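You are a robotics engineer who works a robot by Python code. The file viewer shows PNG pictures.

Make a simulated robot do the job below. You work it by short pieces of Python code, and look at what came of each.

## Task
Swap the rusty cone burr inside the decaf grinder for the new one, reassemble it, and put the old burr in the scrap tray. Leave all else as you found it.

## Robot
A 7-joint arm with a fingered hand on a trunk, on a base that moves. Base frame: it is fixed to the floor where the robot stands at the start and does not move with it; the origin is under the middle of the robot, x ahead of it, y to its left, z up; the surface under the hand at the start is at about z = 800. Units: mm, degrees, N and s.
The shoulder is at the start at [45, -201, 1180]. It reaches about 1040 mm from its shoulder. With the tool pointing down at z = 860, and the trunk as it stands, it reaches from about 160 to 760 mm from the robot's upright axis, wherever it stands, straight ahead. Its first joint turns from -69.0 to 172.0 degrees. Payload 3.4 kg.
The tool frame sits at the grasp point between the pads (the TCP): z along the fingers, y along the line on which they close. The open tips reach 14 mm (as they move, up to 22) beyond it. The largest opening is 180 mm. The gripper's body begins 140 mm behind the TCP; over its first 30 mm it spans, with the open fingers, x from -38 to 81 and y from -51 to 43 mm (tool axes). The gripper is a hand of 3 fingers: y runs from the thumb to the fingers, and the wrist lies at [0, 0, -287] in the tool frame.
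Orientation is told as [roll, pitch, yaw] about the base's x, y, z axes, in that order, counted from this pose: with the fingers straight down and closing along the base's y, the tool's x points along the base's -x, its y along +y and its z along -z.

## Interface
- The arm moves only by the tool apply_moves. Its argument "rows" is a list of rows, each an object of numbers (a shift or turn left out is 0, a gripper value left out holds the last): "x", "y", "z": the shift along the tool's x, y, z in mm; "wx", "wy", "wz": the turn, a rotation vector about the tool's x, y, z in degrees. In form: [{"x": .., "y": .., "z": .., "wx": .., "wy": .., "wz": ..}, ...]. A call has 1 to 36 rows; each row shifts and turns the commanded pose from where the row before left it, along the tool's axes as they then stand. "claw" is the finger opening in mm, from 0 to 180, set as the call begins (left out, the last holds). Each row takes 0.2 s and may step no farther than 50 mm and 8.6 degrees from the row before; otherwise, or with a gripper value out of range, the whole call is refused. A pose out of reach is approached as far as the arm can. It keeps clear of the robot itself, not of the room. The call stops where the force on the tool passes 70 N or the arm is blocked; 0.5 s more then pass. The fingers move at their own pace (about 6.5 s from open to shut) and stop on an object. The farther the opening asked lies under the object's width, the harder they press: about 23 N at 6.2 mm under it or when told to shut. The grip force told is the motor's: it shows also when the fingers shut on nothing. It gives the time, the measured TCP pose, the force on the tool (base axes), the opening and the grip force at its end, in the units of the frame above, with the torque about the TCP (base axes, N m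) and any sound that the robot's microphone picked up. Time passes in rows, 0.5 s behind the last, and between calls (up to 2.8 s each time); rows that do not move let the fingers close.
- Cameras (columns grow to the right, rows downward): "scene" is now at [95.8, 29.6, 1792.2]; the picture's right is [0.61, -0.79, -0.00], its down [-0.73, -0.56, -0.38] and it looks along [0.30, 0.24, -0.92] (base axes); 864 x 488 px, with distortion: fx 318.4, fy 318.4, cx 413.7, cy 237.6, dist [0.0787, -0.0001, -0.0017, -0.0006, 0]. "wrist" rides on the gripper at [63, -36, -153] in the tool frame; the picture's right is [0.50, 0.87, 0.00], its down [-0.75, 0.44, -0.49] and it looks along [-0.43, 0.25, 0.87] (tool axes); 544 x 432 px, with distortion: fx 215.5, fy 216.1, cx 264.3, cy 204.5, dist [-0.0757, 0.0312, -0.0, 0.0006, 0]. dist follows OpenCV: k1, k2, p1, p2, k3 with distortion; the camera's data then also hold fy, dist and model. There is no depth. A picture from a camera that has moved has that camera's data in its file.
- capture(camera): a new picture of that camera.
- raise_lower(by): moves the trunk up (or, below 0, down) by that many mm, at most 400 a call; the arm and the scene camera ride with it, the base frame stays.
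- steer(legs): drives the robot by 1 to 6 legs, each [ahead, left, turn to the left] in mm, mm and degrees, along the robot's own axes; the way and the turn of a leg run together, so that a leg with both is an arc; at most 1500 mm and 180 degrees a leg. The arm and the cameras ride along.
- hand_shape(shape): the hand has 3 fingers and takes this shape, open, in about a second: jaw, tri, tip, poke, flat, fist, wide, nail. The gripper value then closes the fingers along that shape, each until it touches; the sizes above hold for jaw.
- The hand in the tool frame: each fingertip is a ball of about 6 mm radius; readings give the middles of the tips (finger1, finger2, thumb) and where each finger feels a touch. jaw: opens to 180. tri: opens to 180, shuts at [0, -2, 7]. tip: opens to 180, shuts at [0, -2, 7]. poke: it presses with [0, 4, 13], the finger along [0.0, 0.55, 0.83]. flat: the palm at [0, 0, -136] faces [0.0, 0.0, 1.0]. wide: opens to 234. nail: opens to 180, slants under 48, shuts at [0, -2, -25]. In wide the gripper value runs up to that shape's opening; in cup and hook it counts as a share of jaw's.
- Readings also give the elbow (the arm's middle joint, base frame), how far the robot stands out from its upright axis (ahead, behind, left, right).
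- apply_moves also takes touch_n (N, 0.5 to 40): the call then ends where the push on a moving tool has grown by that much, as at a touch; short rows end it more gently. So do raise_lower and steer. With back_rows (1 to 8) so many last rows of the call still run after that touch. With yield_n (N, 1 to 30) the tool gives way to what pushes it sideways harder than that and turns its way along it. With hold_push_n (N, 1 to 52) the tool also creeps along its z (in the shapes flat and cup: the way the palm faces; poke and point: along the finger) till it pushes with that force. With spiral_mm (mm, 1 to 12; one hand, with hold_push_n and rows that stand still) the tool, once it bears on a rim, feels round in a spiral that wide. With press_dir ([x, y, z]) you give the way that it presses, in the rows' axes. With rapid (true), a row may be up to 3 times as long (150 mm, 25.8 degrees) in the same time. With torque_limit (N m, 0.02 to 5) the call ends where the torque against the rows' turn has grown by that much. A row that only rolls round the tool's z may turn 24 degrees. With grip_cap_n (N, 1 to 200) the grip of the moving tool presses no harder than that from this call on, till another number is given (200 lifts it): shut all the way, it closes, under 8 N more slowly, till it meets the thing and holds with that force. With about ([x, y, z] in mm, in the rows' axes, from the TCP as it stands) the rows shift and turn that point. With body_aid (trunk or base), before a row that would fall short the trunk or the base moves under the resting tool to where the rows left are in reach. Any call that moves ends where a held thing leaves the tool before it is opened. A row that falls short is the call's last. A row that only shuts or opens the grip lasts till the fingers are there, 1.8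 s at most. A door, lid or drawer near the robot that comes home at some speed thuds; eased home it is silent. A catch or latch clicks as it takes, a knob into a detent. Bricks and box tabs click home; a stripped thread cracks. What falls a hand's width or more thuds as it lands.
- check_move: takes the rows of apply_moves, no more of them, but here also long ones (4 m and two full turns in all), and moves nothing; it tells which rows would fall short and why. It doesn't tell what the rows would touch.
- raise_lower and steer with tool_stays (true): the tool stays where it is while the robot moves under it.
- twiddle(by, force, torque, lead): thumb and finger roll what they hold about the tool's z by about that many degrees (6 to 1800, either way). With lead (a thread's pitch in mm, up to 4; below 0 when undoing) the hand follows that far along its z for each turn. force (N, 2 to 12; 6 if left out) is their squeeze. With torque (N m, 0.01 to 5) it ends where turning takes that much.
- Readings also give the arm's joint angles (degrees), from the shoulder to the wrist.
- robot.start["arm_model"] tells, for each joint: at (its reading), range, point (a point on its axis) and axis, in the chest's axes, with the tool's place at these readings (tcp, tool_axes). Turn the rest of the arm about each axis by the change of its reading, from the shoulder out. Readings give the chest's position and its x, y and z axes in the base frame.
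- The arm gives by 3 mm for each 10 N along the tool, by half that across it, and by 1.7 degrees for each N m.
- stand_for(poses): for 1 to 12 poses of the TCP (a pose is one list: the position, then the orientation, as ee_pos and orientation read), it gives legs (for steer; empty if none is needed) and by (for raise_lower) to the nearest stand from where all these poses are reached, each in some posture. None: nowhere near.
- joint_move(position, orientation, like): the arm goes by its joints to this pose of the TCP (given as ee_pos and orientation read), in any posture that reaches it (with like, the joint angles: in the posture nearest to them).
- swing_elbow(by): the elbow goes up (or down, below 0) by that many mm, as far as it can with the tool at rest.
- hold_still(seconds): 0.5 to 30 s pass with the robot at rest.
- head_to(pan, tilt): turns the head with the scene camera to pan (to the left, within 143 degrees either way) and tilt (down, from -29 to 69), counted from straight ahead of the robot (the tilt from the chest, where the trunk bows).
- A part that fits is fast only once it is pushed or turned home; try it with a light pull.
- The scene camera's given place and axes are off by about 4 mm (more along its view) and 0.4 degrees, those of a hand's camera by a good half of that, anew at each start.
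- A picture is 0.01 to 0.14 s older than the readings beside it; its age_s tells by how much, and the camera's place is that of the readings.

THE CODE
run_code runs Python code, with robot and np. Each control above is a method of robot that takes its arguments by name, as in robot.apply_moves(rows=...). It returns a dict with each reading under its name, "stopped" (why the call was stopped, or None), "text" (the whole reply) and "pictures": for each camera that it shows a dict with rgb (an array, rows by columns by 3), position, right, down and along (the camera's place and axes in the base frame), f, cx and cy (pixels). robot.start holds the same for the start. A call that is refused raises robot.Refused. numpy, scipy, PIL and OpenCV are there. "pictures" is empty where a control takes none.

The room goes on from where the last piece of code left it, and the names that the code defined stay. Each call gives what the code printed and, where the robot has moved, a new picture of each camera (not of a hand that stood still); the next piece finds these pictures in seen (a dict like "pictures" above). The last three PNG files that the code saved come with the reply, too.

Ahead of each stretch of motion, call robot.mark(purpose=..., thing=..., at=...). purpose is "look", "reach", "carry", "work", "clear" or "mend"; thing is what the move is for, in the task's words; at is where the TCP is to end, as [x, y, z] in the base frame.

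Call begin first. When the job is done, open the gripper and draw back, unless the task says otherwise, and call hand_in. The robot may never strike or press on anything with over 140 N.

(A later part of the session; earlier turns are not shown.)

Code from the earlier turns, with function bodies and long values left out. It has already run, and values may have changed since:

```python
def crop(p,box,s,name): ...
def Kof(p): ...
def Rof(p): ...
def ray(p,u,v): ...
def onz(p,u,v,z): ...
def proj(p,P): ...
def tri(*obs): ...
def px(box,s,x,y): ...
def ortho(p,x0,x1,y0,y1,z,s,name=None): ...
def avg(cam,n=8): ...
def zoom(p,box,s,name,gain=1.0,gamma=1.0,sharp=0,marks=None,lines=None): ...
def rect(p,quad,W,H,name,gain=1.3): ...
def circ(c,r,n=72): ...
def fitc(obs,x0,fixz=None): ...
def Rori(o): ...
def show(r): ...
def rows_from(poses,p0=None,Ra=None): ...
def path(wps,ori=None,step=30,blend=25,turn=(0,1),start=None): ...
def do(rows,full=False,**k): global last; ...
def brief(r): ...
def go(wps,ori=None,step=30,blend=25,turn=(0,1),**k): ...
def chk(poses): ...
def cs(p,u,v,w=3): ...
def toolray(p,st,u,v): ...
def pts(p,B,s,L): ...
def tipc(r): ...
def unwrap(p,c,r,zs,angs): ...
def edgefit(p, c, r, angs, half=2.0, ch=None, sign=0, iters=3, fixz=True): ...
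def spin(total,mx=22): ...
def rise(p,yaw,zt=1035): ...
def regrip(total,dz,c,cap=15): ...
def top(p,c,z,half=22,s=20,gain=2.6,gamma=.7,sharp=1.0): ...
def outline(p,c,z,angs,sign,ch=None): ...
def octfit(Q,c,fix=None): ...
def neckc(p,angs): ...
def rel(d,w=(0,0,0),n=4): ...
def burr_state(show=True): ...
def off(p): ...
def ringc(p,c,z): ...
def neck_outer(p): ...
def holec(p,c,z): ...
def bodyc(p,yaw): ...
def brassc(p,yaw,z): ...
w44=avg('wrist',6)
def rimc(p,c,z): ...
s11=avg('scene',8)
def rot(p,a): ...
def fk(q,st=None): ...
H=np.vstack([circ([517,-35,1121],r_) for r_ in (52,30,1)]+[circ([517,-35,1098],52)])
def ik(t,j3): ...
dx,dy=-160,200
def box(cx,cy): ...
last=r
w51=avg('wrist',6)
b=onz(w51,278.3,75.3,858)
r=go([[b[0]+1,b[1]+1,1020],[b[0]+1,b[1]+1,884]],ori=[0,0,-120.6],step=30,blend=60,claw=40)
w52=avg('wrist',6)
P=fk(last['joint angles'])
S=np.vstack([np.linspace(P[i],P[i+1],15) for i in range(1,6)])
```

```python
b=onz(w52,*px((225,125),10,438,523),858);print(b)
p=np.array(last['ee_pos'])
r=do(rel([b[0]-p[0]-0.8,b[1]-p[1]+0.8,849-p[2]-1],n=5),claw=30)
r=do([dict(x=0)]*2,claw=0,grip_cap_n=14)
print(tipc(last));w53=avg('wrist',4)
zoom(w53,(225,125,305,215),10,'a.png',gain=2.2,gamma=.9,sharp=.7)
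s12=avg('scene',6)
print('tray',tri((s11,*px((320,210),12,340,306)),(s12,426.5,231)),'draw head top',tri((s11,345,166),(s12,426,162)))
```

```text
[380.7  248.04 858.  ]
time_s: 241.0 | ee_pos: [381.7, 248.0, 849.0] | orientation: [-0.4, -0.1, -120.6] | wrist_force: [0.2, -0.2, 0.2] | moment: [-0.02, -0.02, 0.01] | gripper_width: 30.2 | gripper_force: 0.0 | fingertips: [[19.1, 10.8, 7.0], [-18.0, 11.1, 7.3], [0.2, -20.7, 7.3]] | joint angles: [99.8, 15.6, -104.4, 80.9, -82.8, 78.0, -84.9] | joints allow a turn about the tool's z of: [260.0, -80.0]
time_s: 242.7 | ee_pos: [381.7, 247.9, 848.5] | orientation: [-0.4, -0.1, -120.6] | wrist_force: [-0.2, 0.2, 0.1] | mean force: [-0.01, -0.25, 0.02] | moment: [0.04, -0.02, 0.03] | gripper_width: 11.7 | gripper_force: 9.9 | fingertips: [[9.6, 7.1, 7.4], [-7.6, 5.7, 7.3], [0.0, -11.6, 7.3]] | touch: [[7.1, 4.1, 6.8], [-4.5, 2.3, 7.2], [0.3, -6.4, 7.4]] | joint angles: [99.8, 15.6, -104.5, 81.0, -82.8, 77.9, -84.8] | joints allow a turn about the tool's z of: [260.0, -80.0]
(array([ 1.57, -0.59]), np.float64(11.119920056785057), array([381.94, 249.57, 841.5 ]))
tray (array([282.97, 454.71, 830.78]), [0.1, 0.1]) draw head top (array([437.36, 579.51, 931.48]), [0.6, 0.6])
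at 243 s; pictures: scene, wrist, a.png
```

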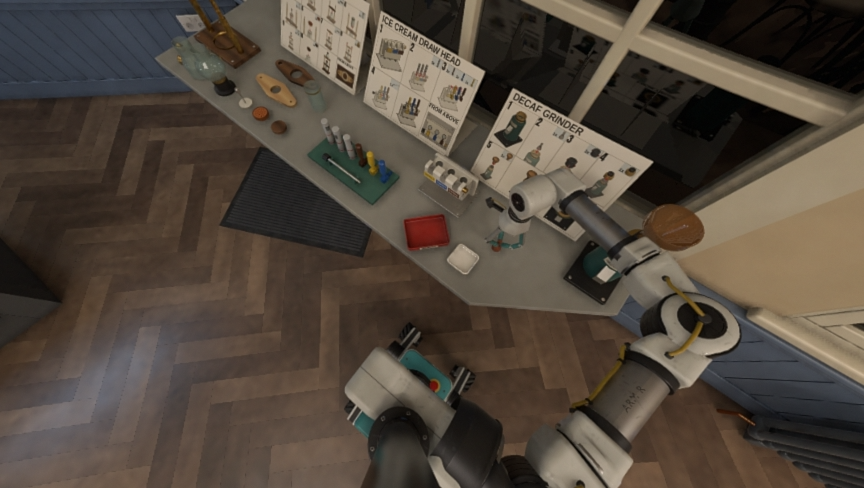

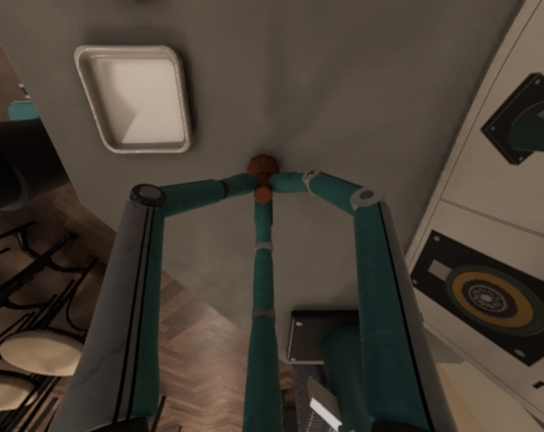

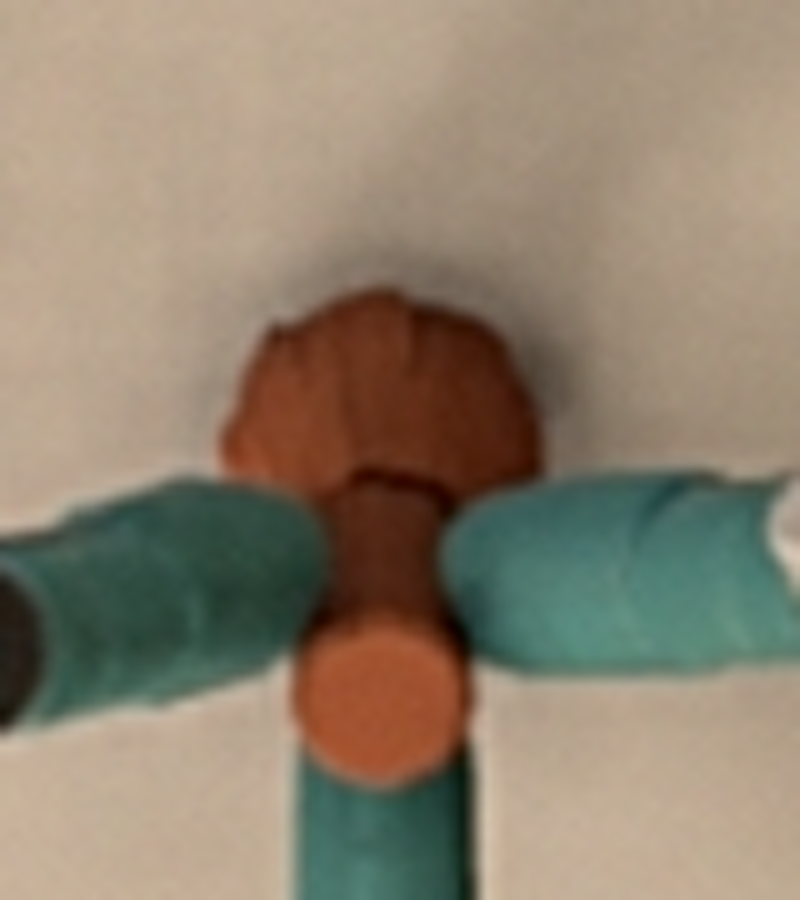

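```python
p=last['ee_pos']
rows=path([[p[0],p[1],925],[281,453,925],[281,453,868]],ori=[0,0,-120.6],step=28,blend=35)
t=robot.check_move(rows=rows)['text'];assert t.startswith('every'),t
robot.mark(purpose='carry',thing='old burr: into the scrap tray',at=[281,453,851])
r=do(rows)
r=do(rel([0,0,-28],n=14),touch_n=2)
w54=avg('wrist',4);zoom(w54,(150,60,380,280),4,'a.png',gain=2,gamma=.9,sharp=.7);
```

```text
time_s: 246.2 | ee_pos: [279.8, 453.9, 870.5] | orientation: [0.4, 0.3, -120.6] | wrist_force: [-0.3, -0.2, -1.7] | moment: [0.01, 0.02, 0.0] | gripper_width: 11.9 | gripper_force: 14.4 | fingertips: [[9.1, 5.6, 5.5], [-7.0, 4.1, 6.0], [0.0, -11.6, 7.3]] | touch: [[7.0, 3.5, 6.0], [-5.0, 1.2, 5.2], [1.3, -8.1, 7.2]] | joint angles: [101.0, -11.7, -102.1, 69.4, -79.9, 79.7, -69.1] | joints allow a turn about the tool's z of: [260.0, -100.0]
time_s: 248.8 | ee_pos: [279.5, 453.5, 851.8] | orientation: [0.3, 0.4, -120.6] | wrist_force: [0.3, 0.1, -0.5] | moment: [-0.02, -0.01, 0.01] | gripper_width: 12.5 | gripper_force: 14.3 | fingertips: [[8.5, 5.3, 5.8], [-7.0, 4.1, 6.0], [0.0, -11.5, 6.5]] | touch: [[6.4, 2.6, 6.0], [-4.7, 0.9, 6.8], [0.7, -7.9, 7.1]] | joint angles: [99.5, -11.9, -103.1, 68.9, -80.9, 78.5, -69.3] | joints allow a turn about the tool's z of: [250.0, -100.0] | stopped in row 10: the force on the tool changed by as much as was asked; the commanded pose now lies on the row's line, as far along as the tool got
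at 249 s; pictures: scene, wrist, a.png
```

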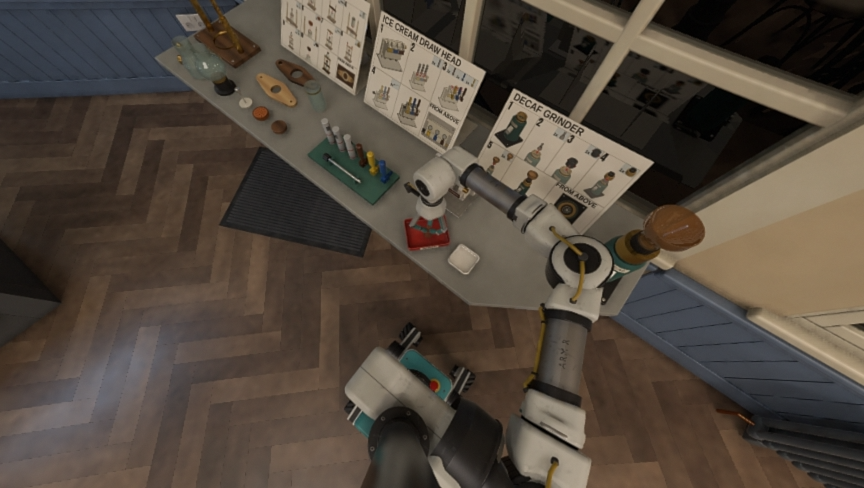

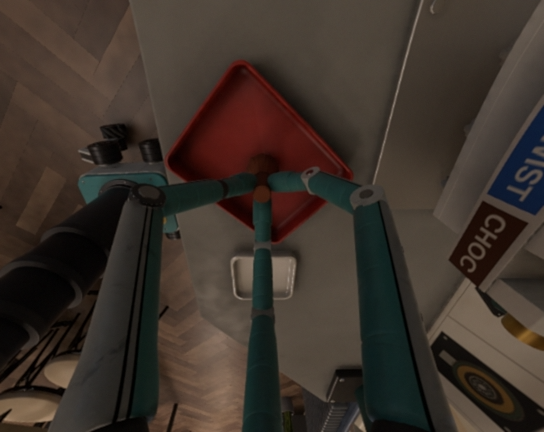

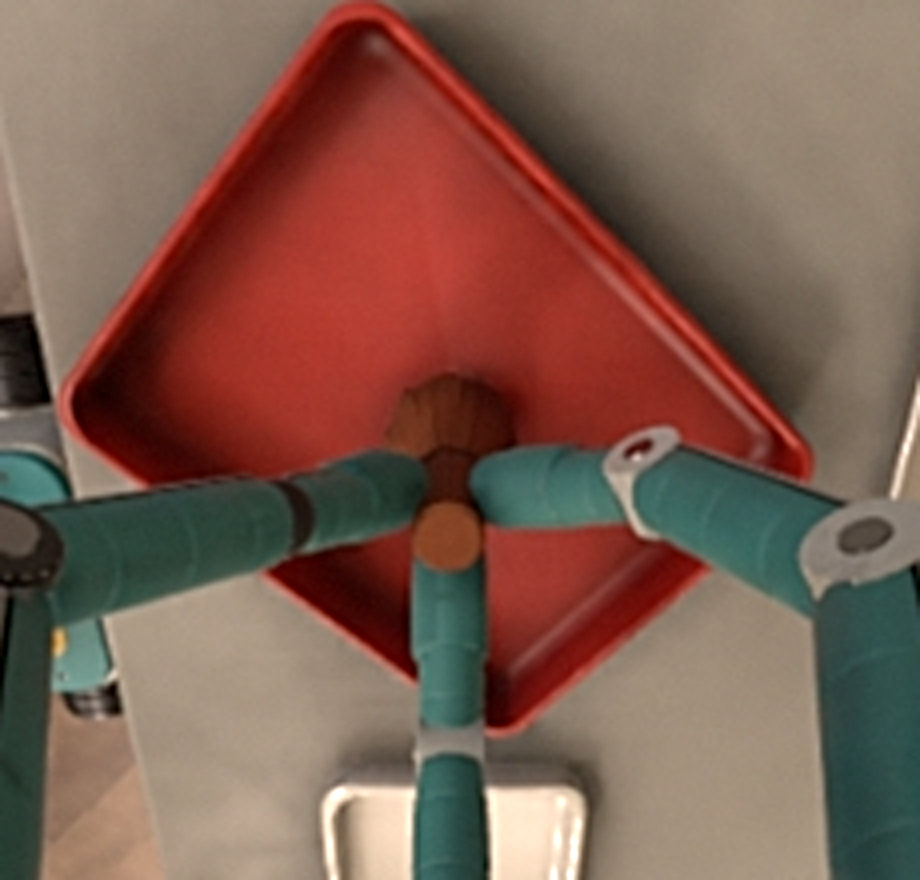

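```python
robot.mark(purpose='clear',thing='old burr',at=[255,340,1060])
r=do([dict(x=0)]*1,claw=42)
p=last['ee_pos']
r=go([[p[0],p[1],1010],[255,340,1060]],step=30,blend=50,claw=80)
s13=avg('scene',8);w55=avg('wrist',4)
zoom(s13,(390,140,720,320),4,'a.png',gain=1.4,gamma=.85,sharp=.8);
```

```text
time_s: 250.2 | ee_pos: [279.6, 453.8, 851.7] | orientation: [0.3, 0.4, -120.6] | wrist_force: [-1.3, 0.8, 0.5] | mean force: [0.03, -0.35, 0.17] | moment: [0.0, 0.0, 0.04] | gripper_width: 42.7 | gripper_force: 0.1 | fingertips: [[23.0, 13.4, 7.0], [-23.7, 12.8, 6.9], [0.7, -27.1, 7.1]] | joint angles: [99.5, -12.0, -103.1, 68.8, -80.9, 78.5, -69.3] | joints allow a turn about the tool's z of: [250.0, -100.0]
time_s: 253.1 | ee_pos: [256.0, 340.4, 1061.9] | orientation: [0.2, 0.4, -120.6] | wrist_force: [0.9, 0.2, 0.1] | moment: [0.02, -0.01, -0.03] | gripper_width: 79.6 | gripper_force: 0.0 | fingertips: [[39.2, 22.4, 7.2], [-39.3, 22.4, 7.5], [-0.5, -45.9, 7.4]] | joint angles: [115.5, 5.9, -89.8, 87.4, -69.9, 92.9, -66.7] | joints allow a turn about the tool's z of: [280.0, -100.0]
at 253 s; pictures: scene, wrist, a.png
```

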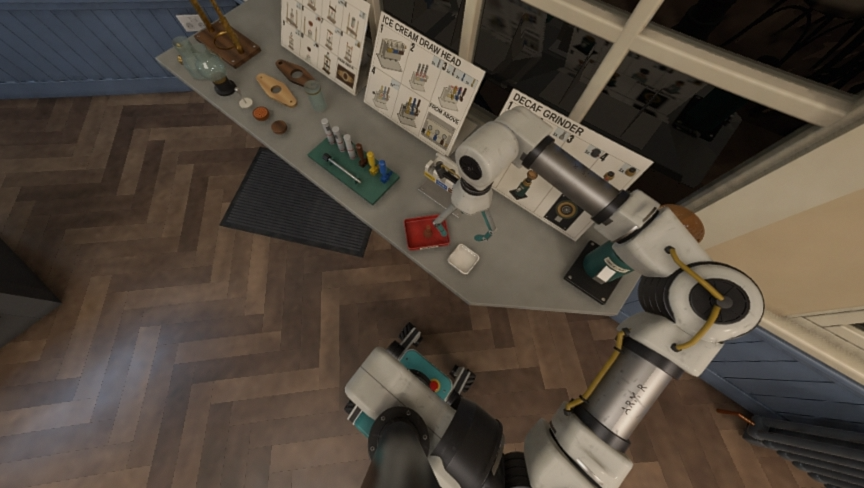

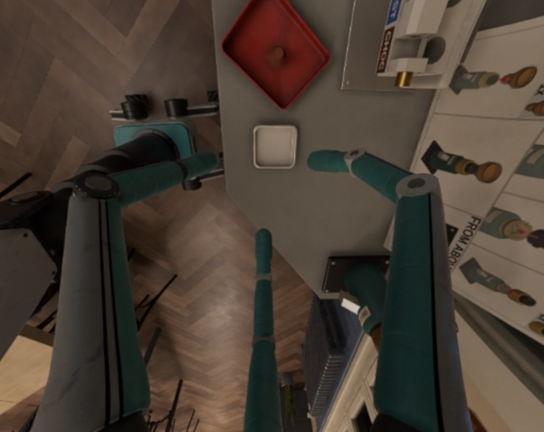

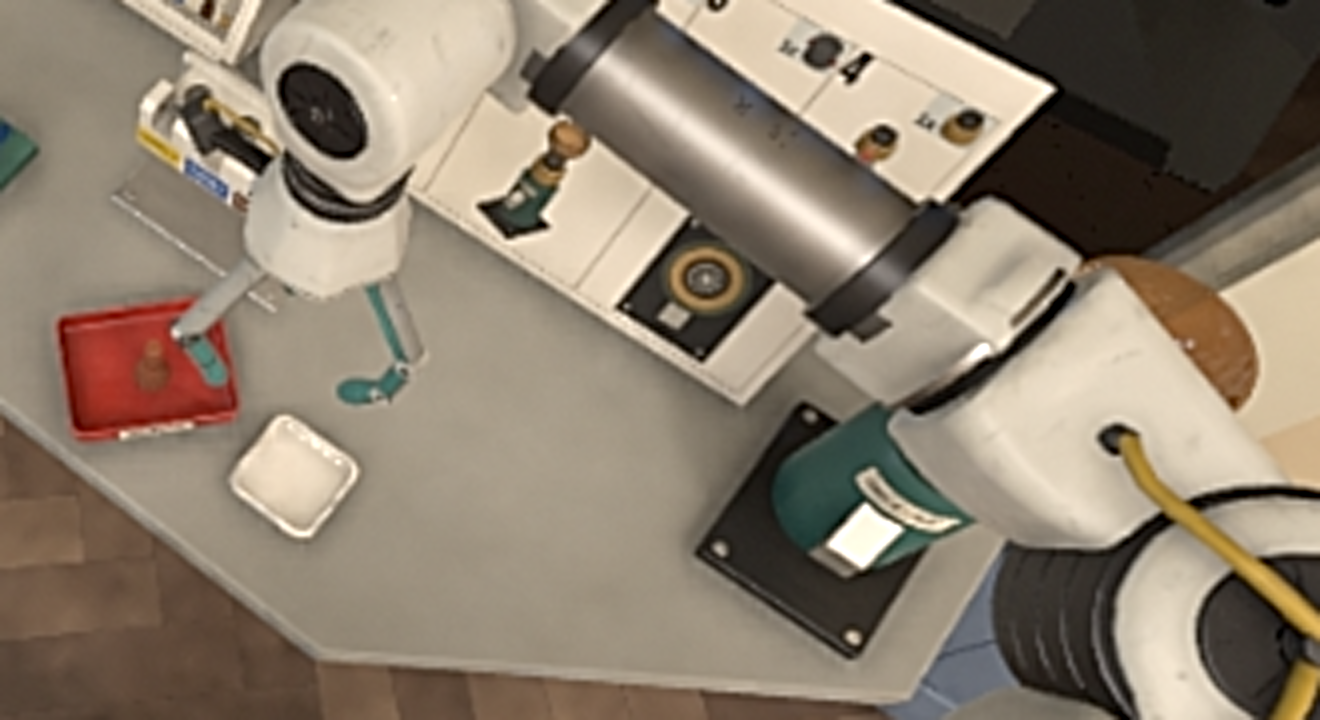

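Request:
hand_in()

```text
Handed in.
```

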